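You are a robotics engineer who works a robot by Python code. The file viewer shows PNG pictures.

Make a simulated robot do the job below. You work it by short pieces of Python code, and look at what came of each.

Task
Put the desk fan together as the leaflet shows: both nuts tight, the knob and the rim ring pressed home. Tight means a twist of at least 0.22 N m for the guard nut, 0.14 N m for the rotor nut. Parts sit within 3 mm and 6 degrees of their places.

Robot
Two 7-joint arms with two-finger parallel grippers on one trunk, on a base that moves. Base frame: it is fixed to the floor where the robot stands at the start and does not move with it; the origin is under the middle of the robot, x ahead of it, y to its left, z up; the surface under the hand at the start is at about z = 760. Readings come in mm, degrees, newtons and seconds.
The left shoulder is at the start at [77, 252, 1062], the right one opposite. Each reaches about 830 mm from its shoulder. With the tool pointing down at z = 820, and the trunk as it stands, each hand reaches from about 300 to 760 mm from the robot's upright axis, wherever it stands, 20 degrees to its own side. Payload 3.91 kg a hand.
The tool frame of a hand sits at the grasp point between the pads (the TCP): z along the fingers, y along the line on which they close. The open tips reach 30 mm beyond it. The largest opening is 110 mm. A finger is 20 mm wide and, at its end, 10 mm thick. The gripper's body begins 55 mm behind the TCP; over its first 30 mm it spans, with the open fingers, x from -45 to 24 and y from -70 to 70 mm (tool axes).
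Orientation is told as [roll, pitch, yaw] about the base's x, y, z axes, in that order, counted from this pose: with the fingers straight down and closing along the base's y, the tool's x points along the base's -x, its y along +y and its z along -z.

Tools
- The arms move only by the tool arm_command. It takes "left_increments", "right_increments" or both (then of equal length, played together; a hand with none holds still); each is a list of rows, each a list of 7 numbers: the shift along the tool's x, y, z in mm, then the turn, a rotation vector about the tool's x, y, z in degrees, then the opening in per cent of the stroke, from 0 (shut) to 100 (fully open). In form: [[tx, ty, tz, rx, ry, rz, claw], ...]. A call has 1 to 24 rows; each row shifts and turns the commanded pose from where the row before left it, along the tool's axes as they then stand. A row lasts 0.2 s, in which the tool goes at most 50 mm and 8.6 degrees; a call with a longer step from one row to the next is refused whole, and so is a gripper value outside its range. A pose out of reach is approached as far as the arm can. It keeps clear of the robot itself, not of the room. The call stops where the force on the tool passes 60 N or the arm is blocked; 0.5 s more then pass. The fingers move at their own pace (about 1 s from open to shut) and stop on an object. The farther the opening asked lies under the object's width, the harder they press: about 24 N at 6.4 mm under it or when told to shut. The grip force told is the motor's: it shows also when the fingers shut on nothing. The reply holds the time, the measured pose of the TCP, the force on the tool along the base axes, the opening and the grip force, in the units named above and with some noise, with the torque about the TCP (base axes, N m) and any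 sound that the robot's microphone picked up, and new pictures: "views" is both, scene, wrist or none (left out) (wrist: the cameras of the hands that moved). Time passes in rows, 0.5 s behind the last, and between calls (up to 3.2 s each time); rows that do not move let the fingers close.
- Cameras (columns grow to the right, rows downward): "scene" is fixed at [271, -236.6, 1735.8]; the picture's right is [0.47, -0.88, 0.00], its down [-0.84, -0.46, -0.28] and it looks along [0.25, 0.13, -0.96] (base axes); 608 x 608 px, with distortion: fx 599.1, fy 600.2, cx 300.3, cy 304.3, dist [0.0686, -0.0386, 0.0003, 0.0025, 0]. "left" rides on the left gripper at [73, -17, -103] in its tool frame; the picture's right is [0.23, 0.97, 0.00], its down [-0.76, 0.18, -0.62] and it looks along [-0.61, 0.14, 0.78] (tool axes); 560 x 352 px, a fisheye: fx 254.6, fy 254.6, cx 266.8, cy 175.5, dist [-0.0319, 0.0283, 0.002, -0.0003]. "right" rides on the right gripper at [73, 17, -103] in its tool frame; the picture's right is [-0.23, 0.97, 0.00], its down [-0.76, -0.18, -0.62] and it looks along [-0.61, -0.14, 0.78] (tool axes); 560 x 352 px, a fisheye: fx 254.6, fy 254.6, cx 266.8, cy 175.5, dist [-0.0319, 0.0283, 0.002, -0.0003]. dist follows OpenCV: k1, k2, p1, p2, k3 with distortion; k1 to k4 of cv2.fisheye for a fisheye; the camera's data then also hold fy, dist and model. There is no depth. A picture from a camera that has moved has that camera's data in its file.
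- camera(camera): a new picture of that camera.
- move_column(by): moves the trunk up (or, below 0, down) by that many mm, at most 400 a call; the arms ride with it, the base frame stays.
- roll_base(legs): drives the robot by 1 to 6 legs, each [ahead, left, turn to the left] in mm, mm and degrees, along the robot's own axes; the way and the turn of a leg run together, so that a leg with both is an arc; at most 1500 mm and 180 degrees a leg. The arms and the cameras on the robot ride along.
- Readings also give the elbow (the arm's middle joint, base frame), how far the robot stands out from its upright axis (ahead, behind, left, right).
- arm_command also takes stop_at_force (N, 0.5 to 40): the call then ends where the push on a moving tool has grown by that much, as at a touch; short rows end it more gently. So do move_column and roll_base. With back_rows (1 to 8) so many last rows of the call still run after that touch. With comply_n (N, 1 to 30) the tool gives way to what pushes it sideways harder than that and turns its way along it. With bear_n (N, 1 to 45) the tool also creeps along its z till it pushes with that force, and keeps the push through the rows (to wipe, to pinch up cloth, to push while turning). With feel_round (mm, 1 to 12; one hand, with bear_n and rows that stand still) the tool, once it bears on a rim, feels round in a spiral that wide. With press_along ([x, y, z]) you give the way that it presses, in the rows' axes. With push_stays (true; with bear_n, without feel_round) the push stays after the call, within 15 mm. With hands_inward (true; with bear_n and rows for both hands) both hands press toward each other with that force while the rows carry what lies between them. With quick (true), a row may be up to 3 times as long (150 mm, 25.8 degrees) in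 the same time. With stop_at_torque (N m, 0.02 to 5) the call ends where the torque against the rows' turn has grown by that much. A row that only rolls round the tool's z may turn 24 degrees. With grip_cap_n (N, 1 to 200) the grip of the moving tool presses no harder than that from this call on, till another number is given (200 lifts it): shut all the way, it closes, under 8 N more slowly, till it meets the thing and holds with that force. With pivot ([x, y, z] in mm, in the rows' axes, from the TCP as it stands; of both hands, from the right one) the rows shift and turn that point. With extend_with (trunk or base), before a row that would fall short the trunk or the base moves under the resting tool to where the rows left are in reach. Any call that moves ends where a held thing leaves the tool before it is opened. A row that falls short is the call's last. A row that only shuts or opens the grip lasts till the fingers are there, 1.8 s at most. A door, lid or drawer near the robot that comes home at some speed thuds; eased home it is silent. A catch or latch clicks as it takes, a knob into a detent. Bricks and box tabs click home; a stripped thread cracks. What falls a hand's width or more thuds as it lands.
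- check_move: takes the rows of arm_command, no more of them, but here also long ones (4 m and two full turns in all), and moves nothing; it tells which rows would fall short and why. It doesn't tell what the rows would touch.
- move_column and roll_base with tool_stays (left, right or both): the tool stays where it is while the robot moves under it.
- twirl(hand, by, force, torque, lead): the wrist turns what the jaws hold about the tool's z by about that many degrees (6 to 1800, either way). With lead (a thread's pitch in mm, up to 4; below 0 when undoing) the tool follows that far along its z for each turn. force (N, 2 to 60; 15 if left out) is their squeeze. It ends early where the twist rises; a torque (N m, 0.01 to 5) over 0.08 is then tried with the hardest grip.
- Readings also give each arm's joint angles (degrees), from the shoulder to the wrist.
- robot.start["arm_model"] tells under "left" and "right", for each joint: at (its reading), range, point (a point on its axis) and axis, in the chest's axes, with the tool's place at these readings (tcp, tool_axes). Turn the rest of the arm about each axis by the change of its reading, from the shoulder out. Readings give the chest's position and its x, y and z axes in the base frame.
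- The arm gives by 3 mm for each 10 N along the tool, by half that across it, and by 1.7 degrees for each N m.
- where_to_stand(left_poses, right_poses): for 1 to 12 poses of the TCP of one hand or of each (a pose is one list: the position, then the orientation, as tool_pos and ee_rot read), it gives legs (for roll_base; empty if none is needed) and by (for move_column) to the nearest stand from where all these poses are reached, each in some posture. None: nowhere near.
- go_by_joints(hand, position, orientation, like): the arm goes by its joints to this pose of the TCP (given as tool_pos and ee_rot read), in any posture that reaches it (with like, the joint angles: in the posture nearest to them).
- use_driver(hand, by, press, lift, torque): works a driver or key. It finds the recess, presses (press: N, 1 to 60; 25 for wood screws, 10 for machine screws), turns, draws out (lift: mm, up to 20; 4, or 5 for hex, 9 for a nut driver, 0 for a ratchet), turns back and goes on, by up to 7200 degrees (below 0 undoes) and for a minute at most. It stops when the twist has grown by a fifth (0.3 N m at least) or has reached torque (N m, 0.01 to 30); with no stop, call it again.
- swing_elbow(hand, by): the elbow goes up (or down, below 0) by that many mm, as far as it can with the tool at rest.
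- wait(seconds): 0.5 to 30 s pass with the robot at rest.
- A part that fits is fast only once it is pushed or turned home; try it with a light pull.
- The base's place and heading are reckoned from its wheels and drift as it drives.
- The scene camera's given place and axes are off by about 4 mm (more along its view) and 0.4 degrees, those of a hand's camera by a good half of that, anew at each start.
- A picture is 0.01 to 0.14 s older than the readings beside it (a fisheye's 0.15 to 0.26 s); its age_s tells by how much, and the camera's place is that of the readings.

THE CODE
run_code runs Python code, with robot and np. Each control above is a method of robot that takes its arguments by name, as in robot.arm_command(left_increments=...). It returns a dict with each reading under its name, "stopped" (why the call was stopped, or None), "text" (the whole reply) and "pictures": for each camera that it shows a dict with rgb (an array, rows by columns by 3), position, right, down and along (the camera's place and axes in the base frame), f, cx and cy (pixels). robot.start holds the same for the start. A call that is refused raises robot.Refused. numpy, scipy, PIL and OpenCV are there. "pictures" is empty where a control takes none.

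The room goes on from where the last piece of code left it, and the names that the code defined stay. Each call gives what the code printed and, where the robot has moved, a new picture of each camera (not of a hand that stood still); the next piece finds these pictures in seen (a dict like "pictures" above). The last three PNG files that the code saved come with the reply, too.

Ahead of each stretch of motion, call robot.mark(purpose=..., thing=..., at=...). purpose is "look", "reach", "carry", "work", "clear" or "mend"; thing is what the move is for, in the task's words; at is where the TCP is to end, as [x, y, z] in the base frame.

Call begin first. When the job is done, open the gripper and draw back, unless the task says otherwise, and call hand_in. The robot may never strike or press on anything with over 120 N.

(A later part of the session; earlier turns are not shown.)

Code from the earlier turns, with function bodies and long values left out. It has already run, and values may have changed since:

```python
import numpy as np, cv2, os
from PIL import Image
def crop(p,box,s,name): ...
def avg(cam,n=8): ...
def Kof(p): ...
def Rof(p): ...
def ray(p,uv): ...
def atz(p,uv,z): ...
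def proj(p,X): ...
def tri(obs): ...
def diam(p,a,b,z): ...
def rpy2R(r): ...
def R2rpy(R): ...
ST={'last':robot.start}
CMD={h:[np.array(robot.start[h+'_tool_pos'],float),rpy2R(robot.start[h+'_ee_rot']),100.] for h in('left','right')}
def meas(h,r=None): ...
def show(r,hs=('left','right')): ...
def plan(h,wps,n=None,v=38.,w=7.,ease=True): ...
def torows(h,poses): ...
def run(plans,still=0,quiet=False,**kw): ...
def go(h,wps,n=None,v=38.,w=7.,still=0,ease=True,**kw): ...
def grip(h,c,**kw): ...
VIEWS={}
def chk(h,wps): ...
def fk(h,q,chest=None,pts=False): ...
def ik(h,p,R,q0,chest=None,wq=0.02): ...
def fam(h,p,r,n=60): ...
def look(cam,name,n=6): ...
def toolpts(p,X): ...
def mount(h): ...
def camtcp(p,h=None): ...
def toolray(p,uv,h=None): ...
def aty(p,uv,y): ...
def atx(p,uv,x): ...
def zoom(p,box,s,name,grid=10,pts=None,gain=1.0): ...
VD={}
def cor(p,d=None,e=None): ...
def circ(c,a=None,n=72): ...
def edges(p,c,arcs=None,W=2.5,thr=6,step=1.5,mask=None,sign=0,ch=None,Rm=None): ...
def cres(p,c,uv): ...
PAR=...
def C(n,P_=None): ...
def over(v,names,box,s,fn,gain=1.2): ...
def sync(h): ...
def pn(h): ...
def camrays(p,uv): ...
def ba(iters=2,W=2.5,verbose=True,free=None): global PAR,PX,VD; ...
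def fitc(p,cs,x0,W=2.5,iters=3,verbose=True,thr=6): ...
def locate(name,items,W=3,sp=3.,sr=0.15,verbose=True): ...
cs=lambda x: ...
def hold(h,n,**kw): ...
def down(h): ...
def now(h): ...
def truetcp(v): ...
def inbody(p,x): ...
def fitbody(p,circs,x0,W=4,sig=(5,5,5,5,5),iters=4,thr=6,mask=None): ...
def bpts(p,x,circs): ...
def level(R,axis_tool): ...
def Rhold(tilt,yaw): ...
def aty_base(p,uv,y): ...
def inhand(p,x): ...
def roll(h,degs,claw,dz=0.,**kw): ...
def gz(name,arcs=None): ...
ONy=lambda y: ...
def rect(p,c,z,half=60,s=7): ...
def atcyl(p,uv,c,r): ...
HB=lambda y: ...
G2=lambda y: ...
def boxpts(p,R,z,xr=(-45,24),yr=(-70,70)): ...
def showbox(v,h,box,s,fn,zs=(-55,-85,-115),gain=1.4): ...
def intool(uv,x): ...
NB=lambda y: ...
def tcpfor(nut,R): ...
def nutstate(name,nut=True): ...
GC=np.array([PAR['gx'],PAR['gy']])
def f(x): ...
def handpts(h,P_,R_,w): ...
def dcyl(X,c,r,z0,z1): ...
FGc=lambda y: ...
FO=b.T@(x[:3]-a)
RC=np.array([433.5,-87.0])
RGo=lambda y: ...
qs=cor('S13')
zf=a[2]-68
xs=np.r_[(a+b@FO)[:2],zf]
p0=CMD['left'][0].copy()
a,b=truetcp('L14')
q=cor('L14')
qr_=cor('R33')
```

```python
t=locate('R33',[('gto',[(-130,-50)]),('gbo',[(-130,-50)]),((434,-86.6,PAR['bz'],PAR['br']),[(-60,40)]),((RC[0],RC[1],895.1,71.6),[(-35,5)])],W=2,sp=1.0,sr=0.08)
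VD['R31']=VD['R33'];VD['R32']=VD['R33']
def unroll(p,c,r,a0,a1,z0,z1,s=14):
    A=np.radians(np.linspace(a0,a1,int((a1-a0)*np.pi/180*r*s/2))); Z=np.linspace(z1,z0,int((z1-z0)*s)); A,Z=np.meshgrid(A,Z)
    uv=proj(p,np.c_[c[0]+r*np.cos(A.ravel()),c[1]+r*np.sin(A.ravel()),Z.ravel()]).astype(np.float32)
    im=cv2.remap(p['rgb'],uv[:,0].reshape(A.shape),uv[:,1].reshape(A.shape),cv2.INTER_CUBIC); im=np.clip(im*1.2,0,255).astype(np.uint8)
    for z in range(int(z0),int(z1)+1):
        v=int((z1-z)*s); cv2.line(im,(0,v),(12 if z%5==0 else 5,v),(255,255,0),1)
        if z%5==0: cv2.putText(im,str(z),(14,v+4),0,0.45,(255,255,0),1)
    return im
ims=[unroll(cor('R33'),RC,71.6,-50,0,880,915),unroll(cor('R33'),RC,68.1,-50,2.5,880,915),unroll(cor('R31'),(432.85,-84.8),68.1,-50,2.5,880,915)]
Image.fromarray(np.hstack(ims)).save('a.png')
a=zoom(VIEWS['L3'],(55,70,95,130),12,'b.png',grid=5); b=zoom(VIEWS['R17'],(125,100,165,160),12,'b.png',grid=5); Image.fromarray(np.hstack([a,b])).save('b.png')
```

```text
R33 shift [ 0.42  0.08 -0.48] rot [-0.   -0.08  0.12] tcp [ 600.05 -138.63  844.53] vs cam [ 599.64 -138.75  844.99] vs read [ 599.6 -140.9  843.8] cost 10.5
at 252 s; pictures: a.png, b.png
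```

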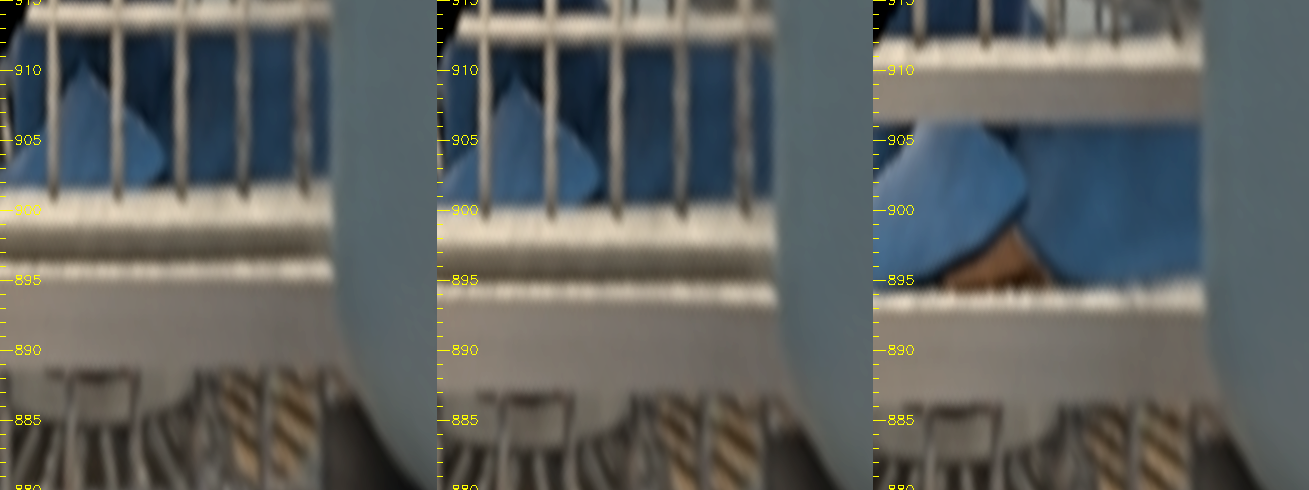

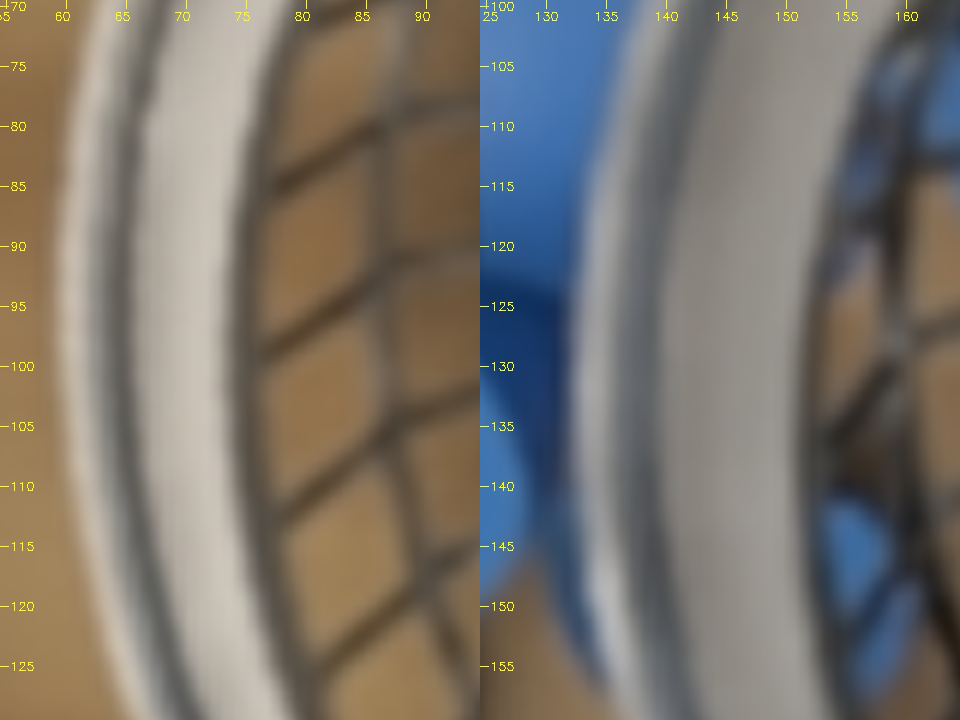

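```python
robot.mark(purpose='clear',thing='front guard',at=[433,-87,985])
r=grip('left',48); robot.wait(seconds=0.5)
pr=look('right','R34',8); VD['R34']=VD['R33']
ims=[unroll(cor('R32'),(435.4,-86.8),68.1,-50,2.5,880,915),unroll(cor('R33'),RC,68.1,-50,2.5,880,915),unroll(cor('R34'),RC,68.1,-50,2.5,880,915)]
Image.fromarray(np.hstack(ims)).save('a.png')
p=look('left','L15',10); t=locate('L15',[('gto',[(-120,100)]),('gti',[(-60,150)])],W=4,sr=0.08); q=cor('L15')
a=zoom(q,(165,0,370,200),3.2,'c.png',gain=1.2); b=zoom(cor('L14'),(165,0,370,200),3.2,'c.png',gain=1.2); Image.fromarray(np.hstack([a,b])).save('c.png')
```

```text
t 252.4 stopped: None
  left [432.8 -91.1 962.3] [  0.1  -0.2 -89.9] F [-0.4  0.3  0.5] T [-0.02, -0.01, -0.02] w 52.8 g 0.1 q [136.  -1. -90.  88. 104. -90.  -1.]
  > left joints allow a turn about the tool's z of: [170.0, -180.0]
L15 shift [ 1.07  2.86 -0.16] rot [ 0.01 -0.    0.01] tcp [433.5  -88.07 962.06] vs cam [432.41 -90.95 962.23] vs read [432.8 -91.1 962.3] cost 2.3
at 253 s; pictures: scene, left, a.png, c.png
```

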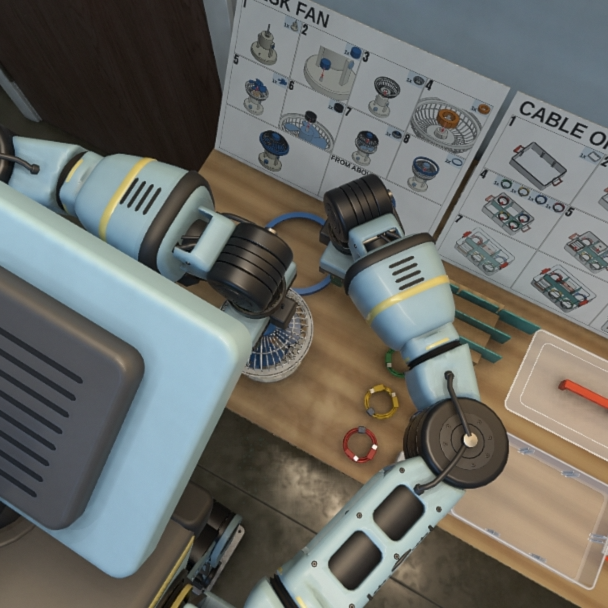

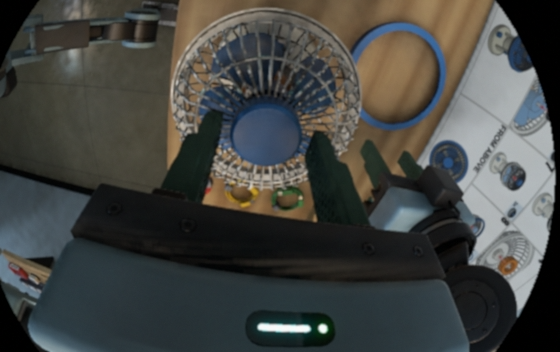

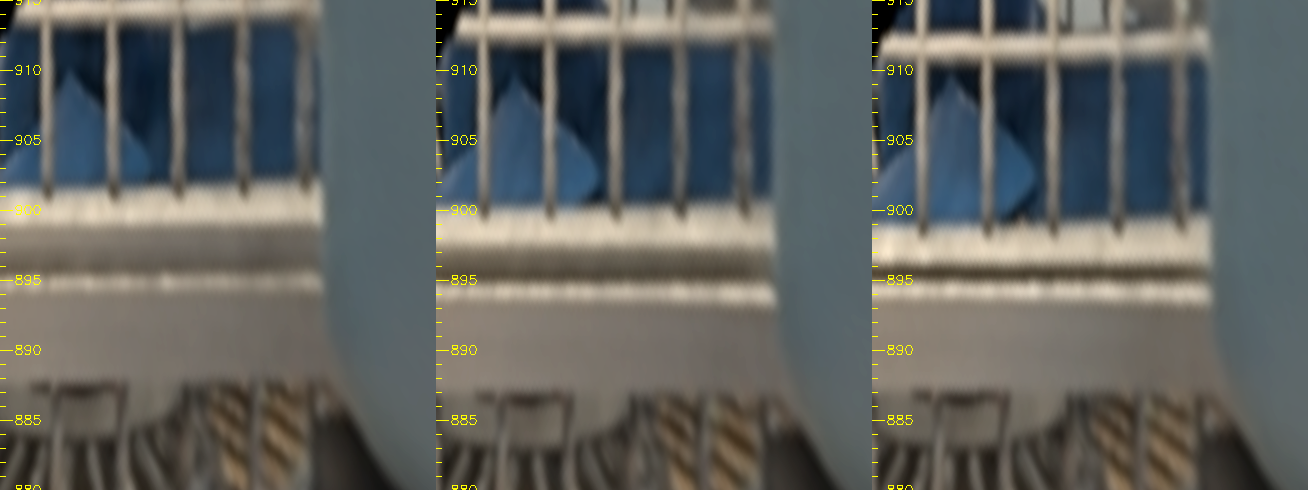

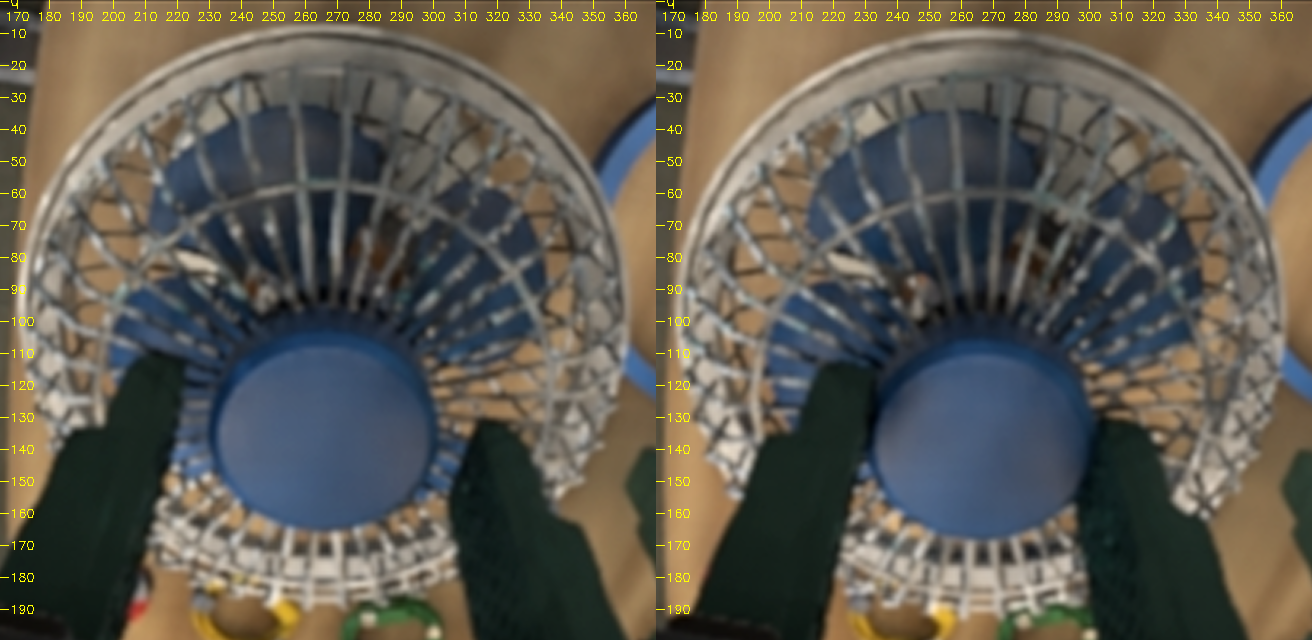

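```python
sync('left'); sync('right'); CMD['right'][2]=46
WV=55; DV=np.sqrt(74.75**2-(WV*1.1/2)**2)+9.7; print(DV)
RLv=rpy2R((0,0,-90)); RRv=rpy2R((0,0,90))
def two(c,z,d): return (np.array([c[0],c[1]+d,z]),RLv,WV),(np.array([c[0],c[1]-d,z]),RRv,WV)
seq=[two(GC,830,DV+8),two(GC,793,DV),two(GC,985,DV),two(RC,985,DV),two(RC,918,DV)]
print(robot.check_move(left_increments=torows('left',[s[0] for s in seq]),right_increments=torows('right',[s[1] for s in seq]))['text'])
p0=CMD['left'][0].copy()
WL=[(p0+[0,0,18],None,50),((480,-40,985),None,52),((580,25,935),None,WV),(seq[0][0][0],RLv,WV)]
pl=plan('left',WL)
for P_,Q,c in pl:
    X=handpts('left',P_,Q,c*1.1); Y=handpts('right',*CMD['right'][:2],55); print(np.round(P_),'cap',round(dcyl(X,RC,21,900,942)),'dome',round(dcyl(X,RC,66,860,929)),'other hand',round(np.linalg.norm(X[:,None]-Y[None],axis=2).min()))
```

```text
78.0556874005375
every row is in reach
[433. -90. 974.] cap 6 dome 15 other hand 69
[438. -84. 983.] cap 11 dome 24 other hand 64
[468. -52. 985.] cap 14 dome 26 other hand 54
[497. -27. 983.] cap 36 dome 24 other hand 54
[530.  -5. 972.] cap 71 dome 29 other hand 57
[560.  14. 955.] cap 102 dome 60 other hand 65
[580.  25. 935.] cap 116 dome 78 other hand 72
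[590.  30. 909.] cap 119 dome 80 other hand 84
[597.  34. 873.] cap 125 dome 80 other hand 83
[600.  35. 841.] cap 128 dome 83 other hand 79
[600.  35. 830.] cap 128 dome 83 other hand 81
at 253 s; pictures: scene
```

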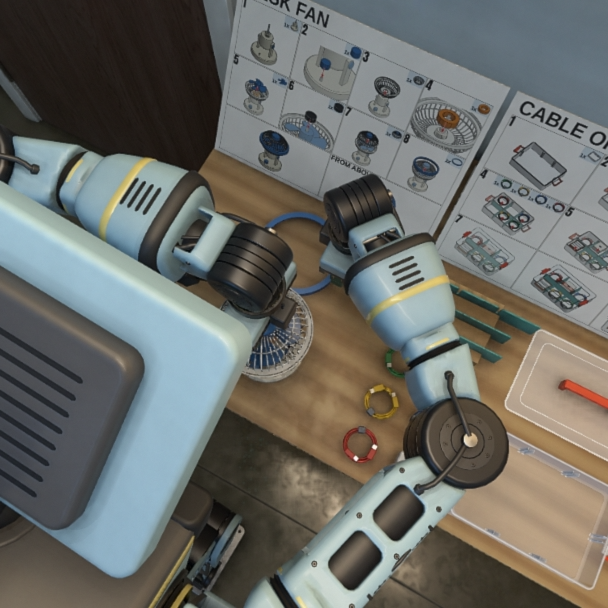

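```python
robot.mark(purpose='reach',thing='rim ring',at=[600,27.3,793])
l,r_=two(GC,815,DV+7)
WL=[(p0+[0,0,20],None,50),((480,-40,988),None,52),((580,25,935),None,WV),l]
pl=plan('left',WL); pr=plan('right',[r_],n=len(pl))
r=run({'left':pl,'right':pr}); r=robot.wait(seconds=0.5); ST['last']=r; pn('left'); pn('right')
p=look('left','L16',8); tl=locate('L16',[('gto',[(30,150)]),('gti',[(40,140)]),('gbo',[(40,140)])],W=4,sr=0.08)
p=look('right','R35',8); tr=locate('R35',[('gto',[(210,330)]),('gti',[(220,320)]),('gbo',[(220,320)])],W=4,sr=0.08)
over('L16',['gto','gti','gbo'],(140,80,400,230),4.5,'a.png'); over('R35',['gto','gti','gbo'],(140,80,400,230),4.5,'b.png')
s=look('scene','S14',10); zoom(s,(215,270,325,390),8,'c.png',gain=1.2)
```

```text
t 255.7 stopped: None
  left [601.2  35.3 813. ] [ -0.1  -0.1 -89.8] F [-0.5  0.   0.1] T [0.0, -0.02, -0.02] w 60.2 g 0.1 q [120.   8. -98.  65.  92. -81. -33.]
  right [ 598.8 -136.7  815.2] [ 0.2  0.  89.9] F [-0.8 -0.4  1. ] T [0.02, -0.01, -0.03] w 60.1 g 0.1 q [114.  24. -87.  77.  83. -88. -38.]
  > left joints allow a turn about the tool's z of: [130.0, -200.0]
  > right joints allow a turn about the tool's z of: [210.0, -130.0]
  now left [601.09  35.45 813.35] [ -0.13  -0.11 -89.92] | cmd [600.22  34.31 815.  ] [  0.   0. -90.]
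  now right [ 600.25 -135.63  816.04] [ 0.18  0.04 89.86] | cmd [ 600.22 -135.81  815.  ] [ 0.  0. 90.]
L16 shift [0.79 2.68 1.25] rot [0. 0. 0.] tcp [601.57  37.09 813.85] vs cam [600.78  34.4  812.6 ] vs read [601.1  35.1 813.4] cost 5.2
R35 shift [-2.1  -0.01  1.1 ] rot [0.01 0.01 0.  ] tcp [ 599.37 -135.85  817.38] vs cam [ 601.5  -135.85  816.28] vs read [ 598.7 -136.8  815.1] cost 6.1
at 256 s; pictures: scene, right, left, a.png, b.png, c.png
```

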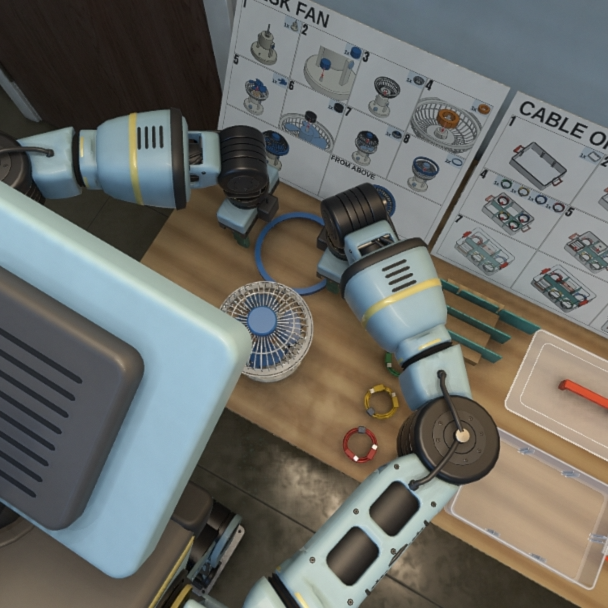

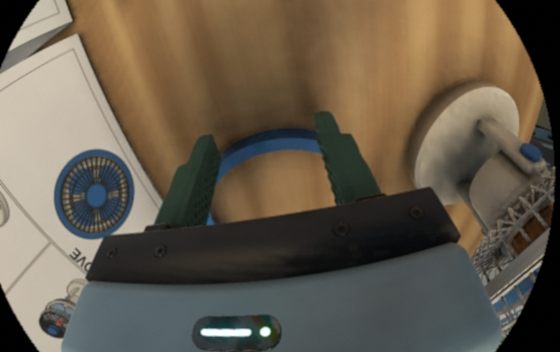

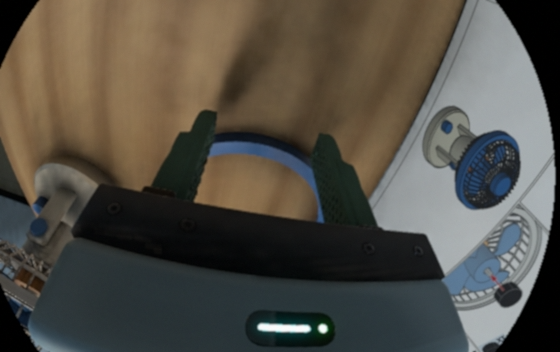

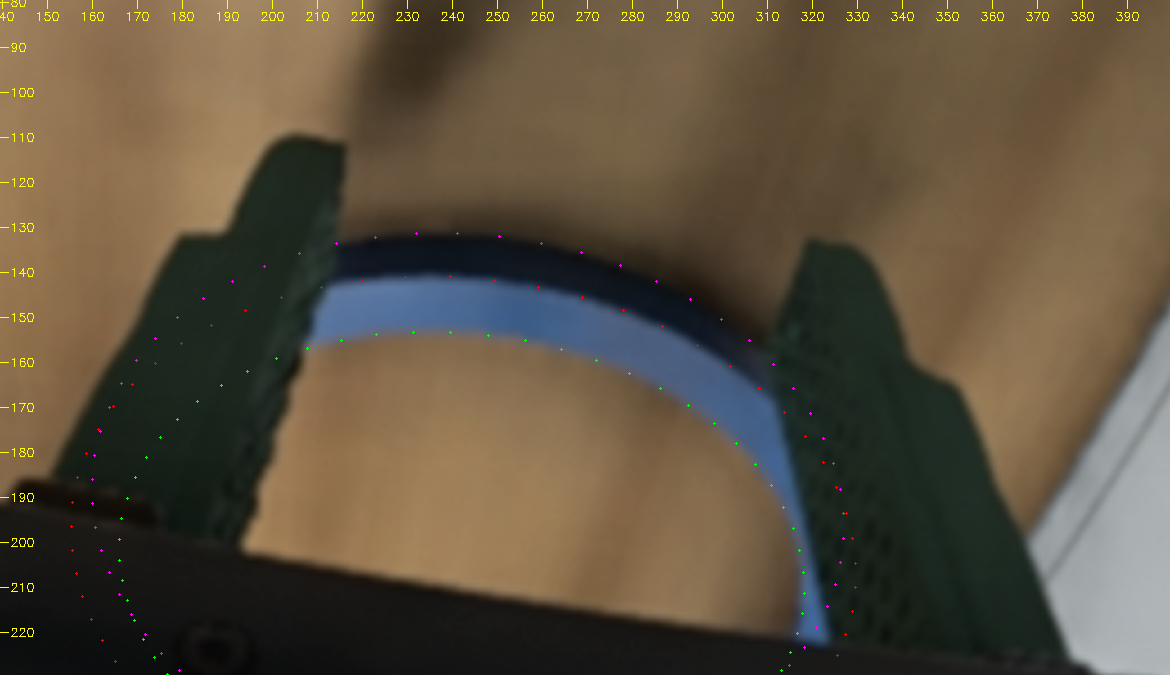

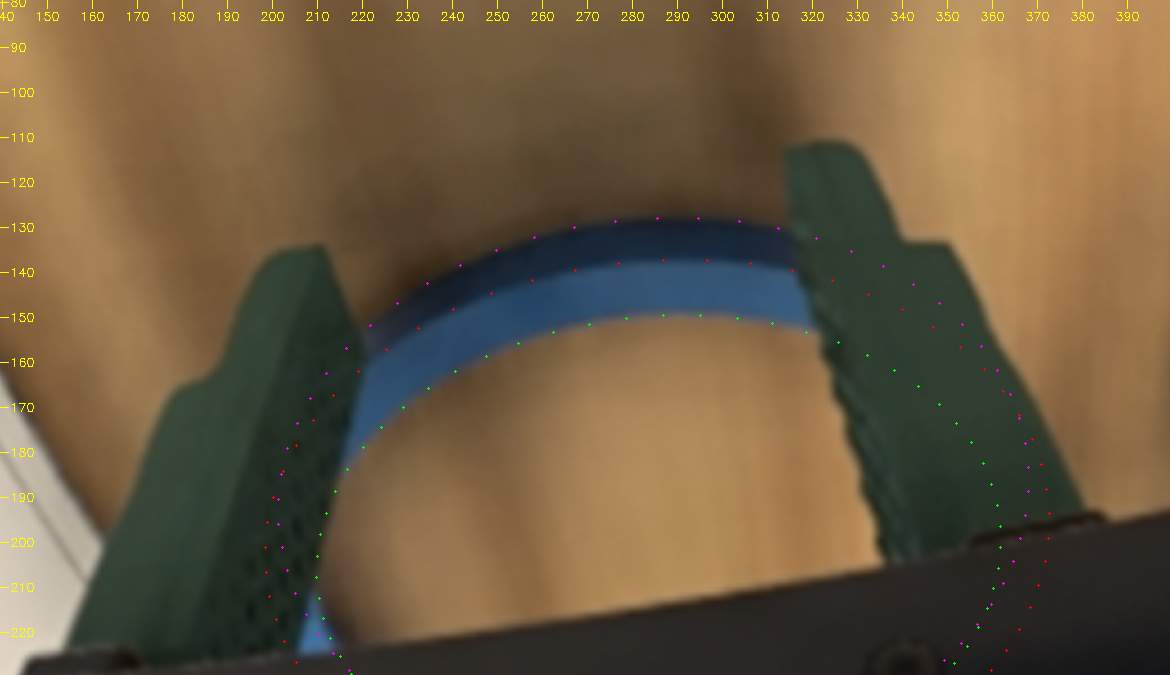

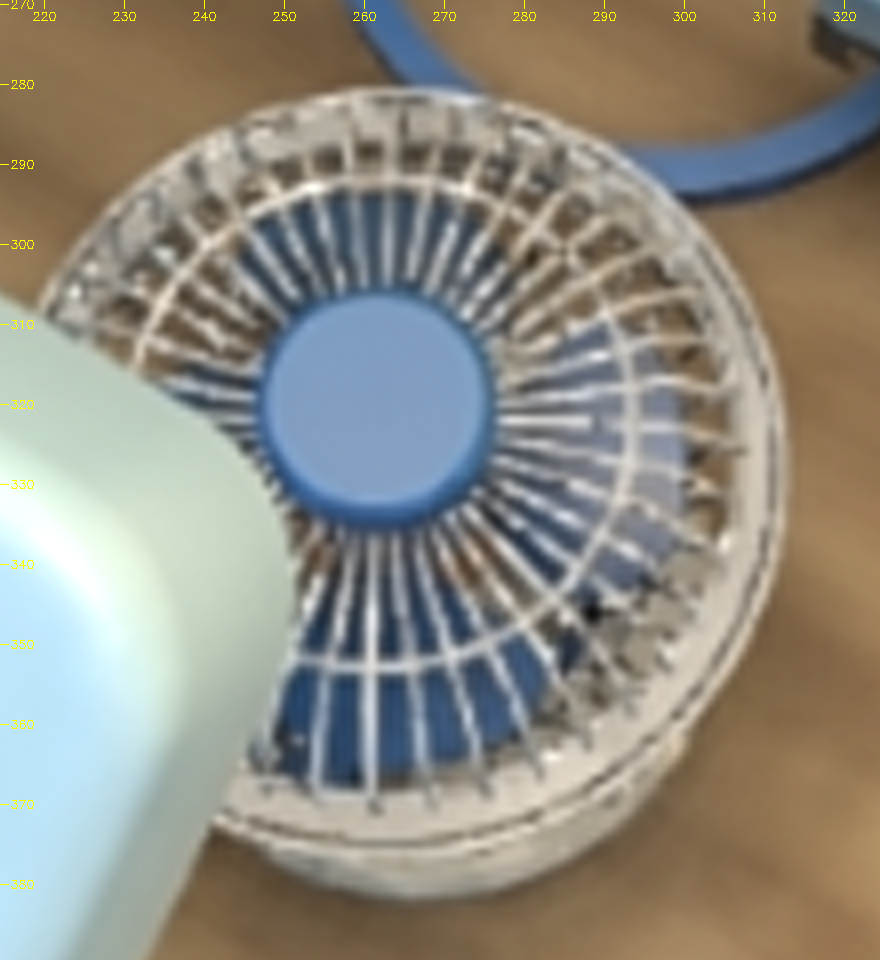

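```python
zoom(VIEWS['L16'],(410,90,550,320),4,'c.png',gain=1.2)
pL=CMD['left'][0]+[-1.1,-6.8,-20.3]; pR=CMD['right'][0]+[0.6,4.6,-23.3]
mL=CMD['left'][0]+[-0.8,-3,-13]; mR=CMD['right'][0]+[0.4,1.5,-15]
r=run({'left':plan('left',[(mL,None,None),(pL,None,None)],n=4),'right':plan('right',[(mR,None,None),(pR,None,None)],n=4)},still=1); pn('left'); pn('right')
z=[[0,0,0,0,0,0,WV]]*6
r=robot.arm_command(left_increments=z,right_increments=z,hands_inward=True,bear_n=8); show(r); print([l for l in r['text'].split('\n') if 'mean' in l]); sync('left'); sync('right'); pn('left'); pn('right')
p=look('left','L17',6); p=look('right','R36',6)
zoom(VIEWS['L17'],(160,90,380,230),5,'a.png',gain=1.5); zoom(VIEWS['R36'],(160,90,380,230),5,'b.png',gain=1.5)
```

```text
t 257.3 stopped: None
  left [598.8  27.4 792.7] [ -0.1  -0.1 -89.8] F [0.5 0.7 0.5] T [0.01, -0.01, -0.01] w 60.2 g 0.2 q [118.   7. -99.  64.  91. -80. -33.]
  right [ 600.7 -132.   790.7] [ 0.2  0.  89.9] F [ 0.6 -0.5 -0.5] T [0.01, 0.01, 0.0] w 60.1 g 0.0 q [112.  23. -87.  75.  81. -86. -38.]
  > left joints allow a turn about the tool's z of: [130.0, -200.0]
  > right joints allow a turn about the tool's z of: [210.0, -130.0]
  now left [599.04  28.05 792.88] [ -0.15  -0.04 -89.88] | cmd [599.12  27.51 794.7 ] [  0.   0. -90.]
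  now right [ 601.06 -131.16  791.45] [ 0.24  0.07 89.88] | cmd [ 600.82 -131.21  791.7 ] [ 0.  0. 90.]
t 258.7 stopped: None
  left [600.8  25.3 792.2] [  0.    0.4 -89.5] F [ 0.2  8.2 -0.8] T [0.16, 0.0, 0.18] w 60.6 g 0.2 q [118.   6. -99.  63.  90. -80. -33.]
  right [ 601.1 -129.7  790.7] [ 0.1  0.4 89.6] F [-0.4 -7.9  0.8] T [-0.17, 0.05, -0.11] w 60.1 g 0.0 q [112.  23. -87.  75.  81. -87. -37.]
  > left joints allow a turn about the tool's z of: [130.0, -200.0]
  > right joints allow a turn about the tool's z of: [210.0, -130.0]
['left_mean force: [0.4, 6.7, 0.66]', 'right_mean force: [-0.31, -6.59, 0.96]']
  now left [600.37  26.07 792.89] [ -0.06   0.55 -89.36] | cmd [600.37  26.07 792.89] [ -0.06   0.55 -89.36]
  now right [ 601.88 -128.42  791.26] [ 0.16  0.41 89.65] | cmd [ 601.88 -128.42  791.26] [ 0.16  0.41 89.65]
at 259 s; pictures: scene, right, left, c.png, a.png, b.png
```

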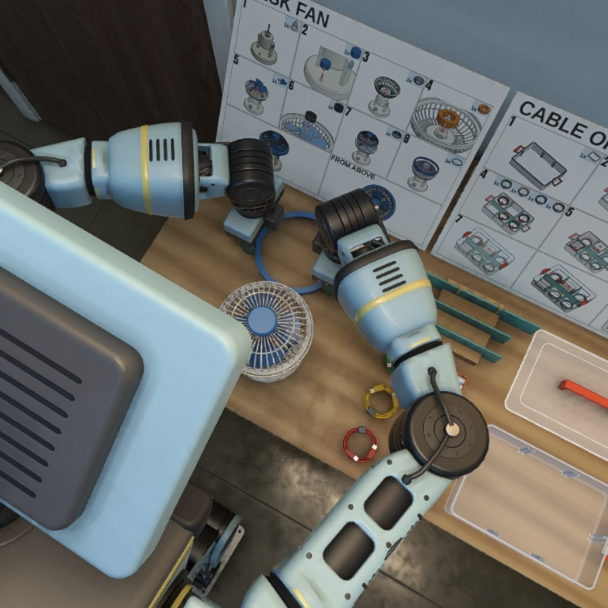

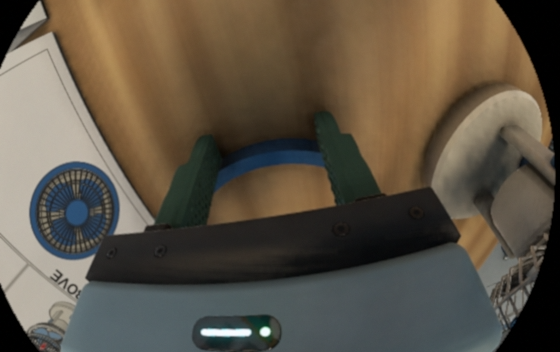

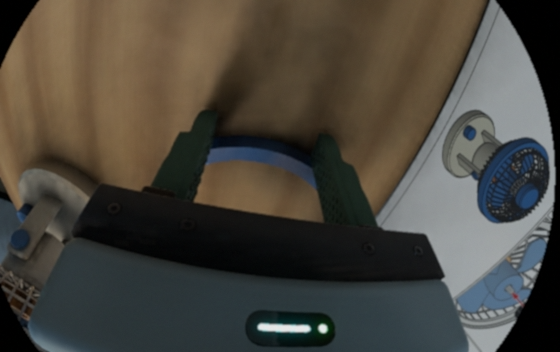

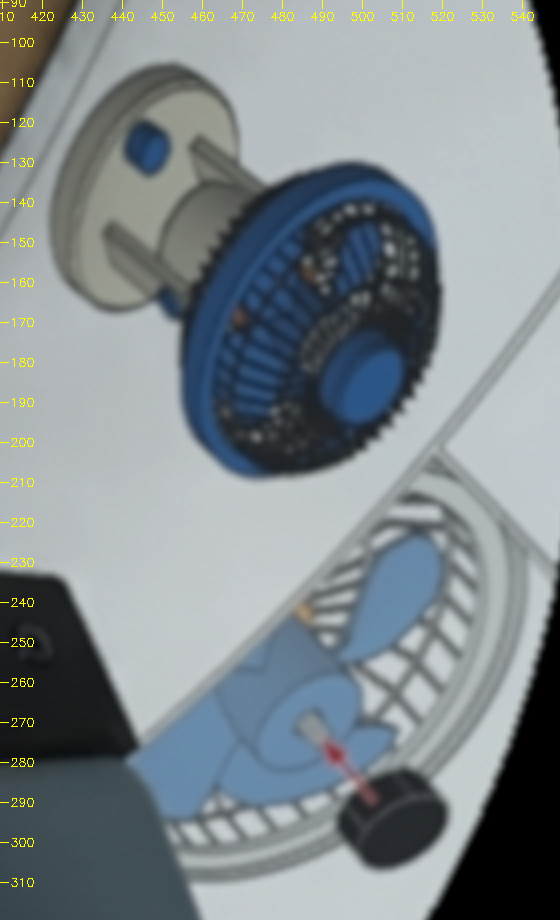

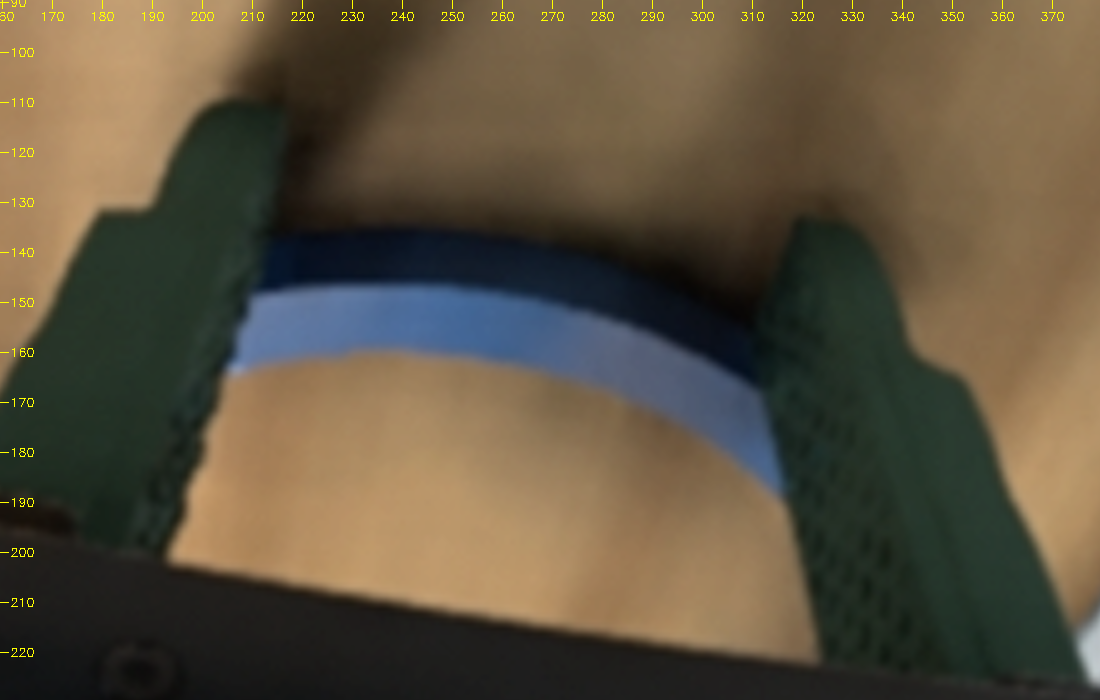

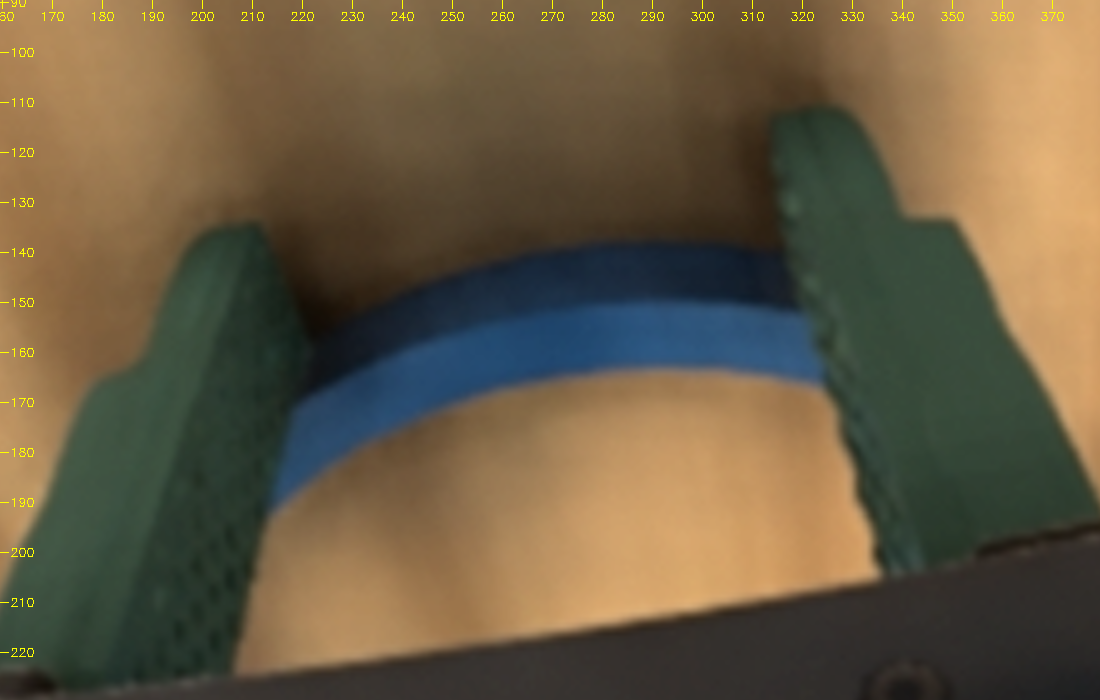

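```python
robot.mark(purpose='carry',thing='rim ring',at=[433.5,-164.5,918])
def both(path,n=None,v=30.,still=0,bear=8,**kw):
    """path: cumulative base-frame shifts"""
    sv=CMD['left']; CMD['left']=[np.zeros(3),RLv,WV]; pl=plan('left',[(p,None,None) for p in path],n=n,v=v,ease=kw.pop('ease',True)); CMD['left']=sv
    D=np.diff(np.array([np.zeros(3)]+[p[0] for p in pl]+[pl[-1][0]]*still),axis=0)
    a={h+'_increments':[[float(x) for x in R_.T@d]+[0,0,0,WV] for d in D] for h,R_ in(('left',RLv),('right',RRv))}
    if bear: kw.update(hands_inward=True,bear_n=bear)
    r=robot.arm_command(**a,**kw); show(r); sync('left'); sync('right'); pn('left'); pn('right'); return r
RGL=[(13.2,74.75,[(60,120)]),(13.2,64.9,[(60,120)]),(0,74.75,[(66,114)])]; RGRt=[(13.2,74.75,[(240,300)]),(13.2,64.9,[(240,300)]),(0,74.75,[(246,294)])]
def ringinhand(vl,vr):
    o=[]
    for v,G,s in((vl,RGL,-1),(vr,RGRt,1)):
        p=VIEWS[v]; a,b=camtcp(p); x=fitbody(cor(p),G,np.r_[a+[0,s*77.5,-31],0,0],W=3,sig=(3,3,2,0.3,0.3)); o.append(b.T@(x[:3]-a))
    print('ring in left',o[0],'in right',o[1]); return o
RI0=ringinhand('L17','R36')
r=both([(0,0,55)],n=5,still=2)
p=look('left','L18',6); p=look('right','R37',6); RI=ringinhand('L18','R37')
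s=look('scene','S15',6); zoom(s,(215,180,365,330),6,'a.png',gain=1.2)
```

```text
body [600.91 -53.24 759.23   0.14   0.05] sd [0.33 0.52 0.96 0.26 0.29] [(47, 0.16, 0.18), (49, 0.26, -0.19), (29, 0.41, -0.07)]
body [603.59 -48.98 757.33  -0.31   0.01] sd [0.35 0.51 0.94 0.27 0.29] [(50, 0.23, 0.4), (48, 0.19, -0.25), (38, 0.2, -0.09)]
ring in left [-79.06   0.34  32.79] in right [-79.8   -0.88  33.23]
t 260.3 stopped: None
  left [599.9  25.2 846.3] [ -0.1   0.5 -89.3] F [0.3 9.  0.3] T [0.18, 0.01, 0.17] w 60.7 g 0.6 q [122.   8. -95.  65.  92. -86. -32.]
  right [ 599.4 -129.4  845.1] [ 0.   0.5 89.7] F [-0.4 -7.1 -0.6] T [-0.21, -0.02, -0.11] w 60.0 g 0.3 q [116.  23. -84.  77.  83. -92. -37.]
  > left joints allow a turn about the tool's z of: [140.0, -200.0]
  > right joints allow a turn about the tool's z of: [210.0, -130.0]
  now left [599.45  26.06 846.44] [ -0.08   0.53 -89.27] | cmd [599.45  26.06 846.44] [ -0.08   0.53 -89.27]
  now right [ 600.47 -127.96  845.5 ] [ 0.03  0.47 89.68] | cmd [ 600.47 -127.96  845.5 ] [ 0.03  0.47 89.68]
body [600.42 -54.78 809.82   0.02   0.01] sd [0.34 0.5  0.95 0.26 0.29] [(50, 0.28, 0.23), (48, 0.18, -0.28), (43, 0.12, 0.03)]
body [602.67 -47.7  810.39  -0.21   0.01] sd [0.34 0.49 0.91 0.27 0.29] [(38, 0.27, 0.38), (48, 0.16, -0.26), (43, 0.13, -0.04)]
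ring in left [-80.65   0.74  35.28] in right [-80.5   -1.    34.17]
at 260 s; pictures: scene, right, left, a.png
```

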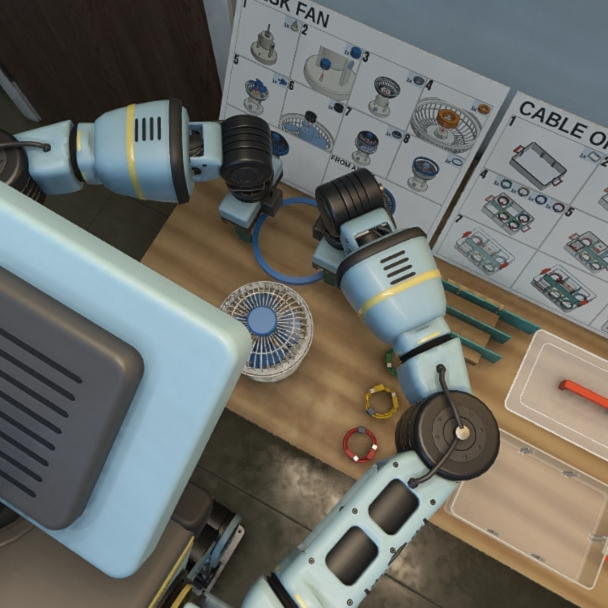

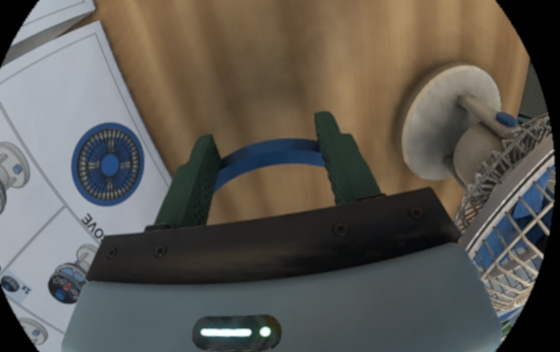

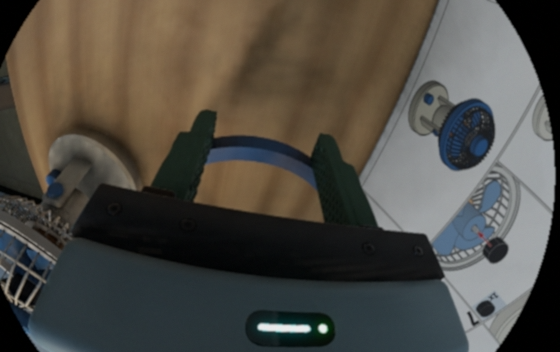

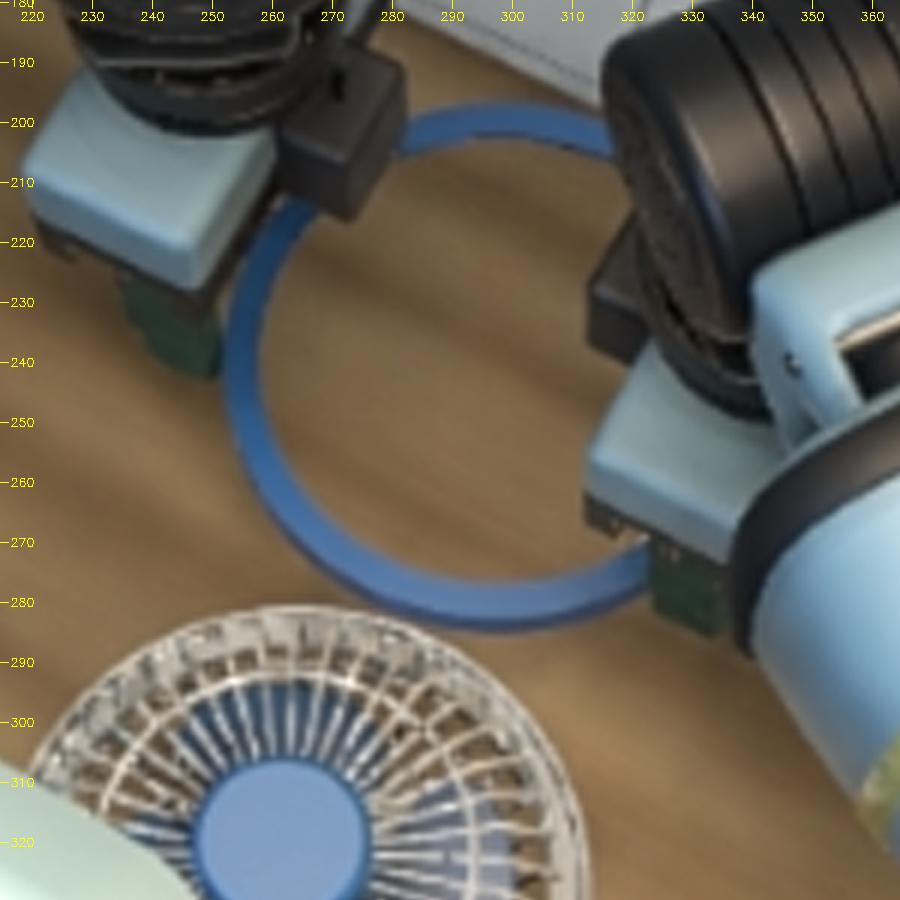

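```python
def ringscene(name,x0,arcs_o,arcs_i,sig=(3,3,0.3,0.3,0.3),W=2.5):
    s=look('scene',name,10); qs=cor(name); G=[(13.2,74.75,arcs_o),(13.2,64.9,arcs_i)]
    x=fitbody(qs,G,x0,W=W,sig=sig); return qs,x
zr=(CMD['left'][0][2]+CMD['right'][0][2])/2-31.3
qs,xr=ringscene('S15',[600,-51,zr,0,0],[(0,40),(130,210)],[(0,50),(110,220)])
d=np.r_[RC-xr[:2],0]; print(d)
r=both([(-4,-1,75),np.r_[d[:2]*0.3,132],np.r_[d[:2]*0.85,141],np.r_[d[:2],128],np.r_[d[:2],112]],v=28,still=3)
zr=(CMD['left'][0][2]+CMD['right'][0][2])/2-31.3; print(zr)
p=look('left','L19',6); p=look('right','R38',6); RI=ringinhand('L19','R38')
s=look('scene','S16',10); zoom(cor('S16'),(200,255,335,390),7,'a.png',gain=1.2,pts=[proj(cor('S16'),circ((RC[0],RC[1],zr+13.2,r_))) for r_ in(74.75,64.9)])
```

```text
body [602.   -51.18 814.68  -0.04   0.02] sd [0.2  0.32 0.3  0.29 0.24] [(59, 0.18, 0.03), (72, 0.31, -0.0)]
[-168.5   -35.82    0.  ]
t 264.0 stopped: None
  left [430.3  -8.8 958.1] [ -0.1   0.5 -89.4] F [0.7 8.5 0.3] T [0.16, -0.01, 0.2] w 60.7 g 1.0 q [130.  12. -84. 102.  99. -96.   1.]
  right [ 432.1 -165.7  958.3] [ 0.   0.4 89.7] F [-1.4 -8.  -0.4] T [-0.21, 0.01, -0.08] w 60.5 g 0.4 q [ 120.   41.  -72.  119.   97. -106.  -11.]
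  > left joints allow a turn about the tool's z of: [170.0, -190.0]
  > right joints allow a turn about the tool's z of: [180.0, -160.0]
  now left [430.79  -8.94 959.11] [ -0.06   0.47 -89.35] | cmd [430.79  -8.94 959.11] [ -0.06   0.47 -89.35]
  now right [ 432.7  -165.02  958.88] [ 0.1   0.45 89.71] | cmd [ 432.7  -165.02  958.88] [ 0.1   0.45 89.71]
927.6916211548053
body [432.13 -89.42 925.69   0.02   0.03] sd [0.35 0.5  0.93 0.26 0.29] [(48, 0.22, 0.11), (42, 0.36, -0.15), (36, 0.4, -0.04)]
body [434.33 -87.01 926.34  -0.26   0.07] sd [0.35 0.52 0.95 0.26 0.29] [(38, 0.26, 0.3), (40, 0.51, -0.13), (37, 0.43, -0.19)]
ring in left [-79.22   0.25  33.1 ] in right [-79.    -1.01  31.76]
at 264 s; pictures: scene, right, left, a.png
```

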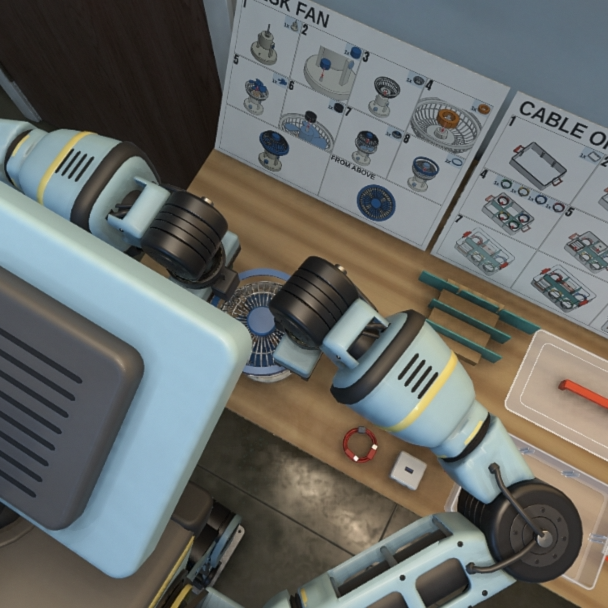

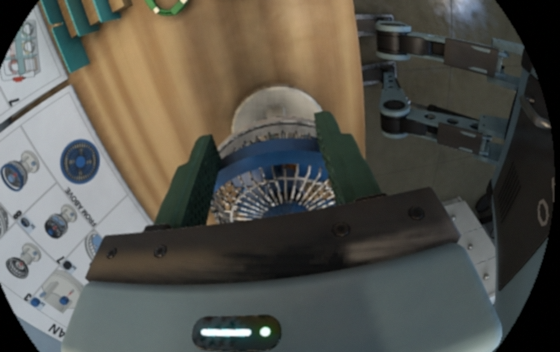

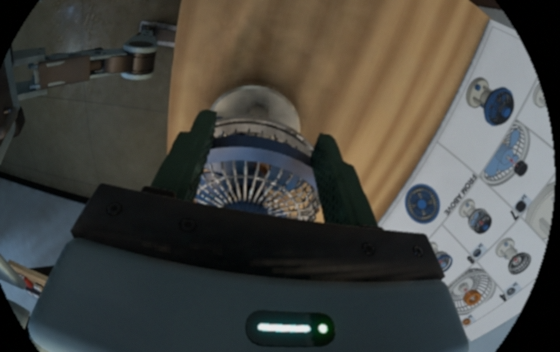

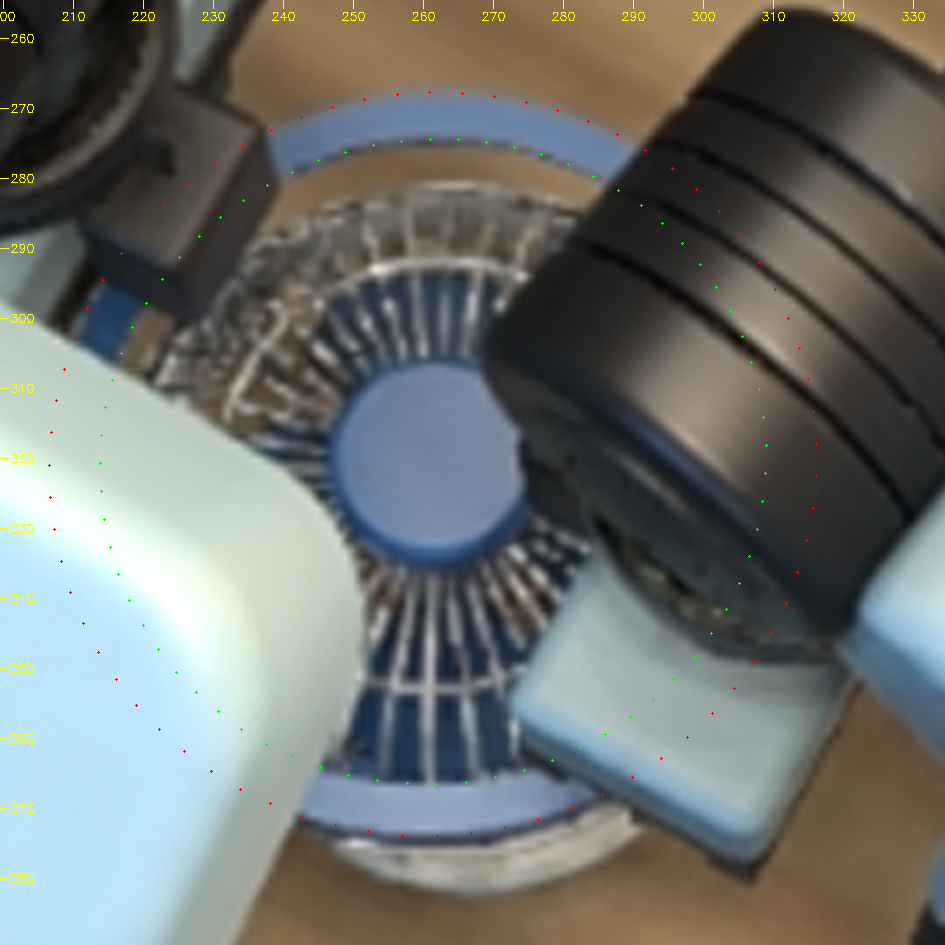

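```python
ARC=[(2,52),(190,228),(94,99)]
qs,xr=ringscene('S16',[RC[0],RC[1],zr,0,0],ARC,[(2,52),(190,228)],W=2)
d=RC-xr[:2]; print(d)
r=both([np.r_[d,-24.5]],n=5,still=3)
zr=(CMD['left'][0][2]+CMD['right'][0][2])/2-31.3; print(zr)
qs,xr=ringscene('S17',[RC[0],RC[1],zr,0,0],ARC,[(2,52),(190,228)],W=2)
p=look('left','L20',6); p=look('right','R39',6)
zoom(qs,(200,255,335,390),7,'a.png',gain=1.2,pts=[proj(qs,circ((RC[0],RC[1],zr+13.2,r_))) for r_ in(74.75,64.9)])
zoom(VIEWS['L20'],(190,80,340,230),6,'b.png',gain=1.5); zoom(VIEWS['R39'],(190,80,340,230),6,'c.png',gain=1.5)
```

```text
body [433.3  -86.47 927.74   0.05  -0.1 ] sd [0.26 0.44 0.3  0.28 0.26] [(50, 0.34, 0.01), (47, 0.27, -0.23)]
[ 0.2  -0.53]
t 265.7 stopped: None
  left [430.  -10.7 935.2] [ -0.1   0.5 -89.4] F [0.7 6.9 0.6] T [0.16, -0.02, 0.21] w 60.5 g 0.1 q [128.  12. -86. 103.  97. -95.   2.]
  right [ 432.  -167.7  934.2] [ 0.   0.4 89.8] F [-0.4 -6.4 -0.2] T [-0.12, 0.04, -0.07] w 60.6 g 0.8 q [ 117.   42.  -73.  120.   94. -104.  -11.]
  > left joints allow a turn about the tool's z of: [170.0, -170.0]
  > right joints allow a turn about the tool's z of: [180.0, -160.0]
  now left [430.78  -9.56 934.91] [ -0.09   0.46 -89.36] | cmd [430.78  -9.56 934.91] [ -0.09   0.46 -89.36]
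  now right [ 432.11 -165.58  935.13] [ 0.12  0.39 89.81] | cmd [ 432.11 -165.58  935.13] [ 0.12  0.39 89.81]
903.7174157828879
body [433.51 -87.51 903.72   0.02   0.01] sd [0.24 0.41 0.3  0.29 0.26] [(48, 0.38, -0.02), (41, 0.29, -0.08)]
at 266 s; pictures: scene, right, left, a.png, b.png, c.png
```

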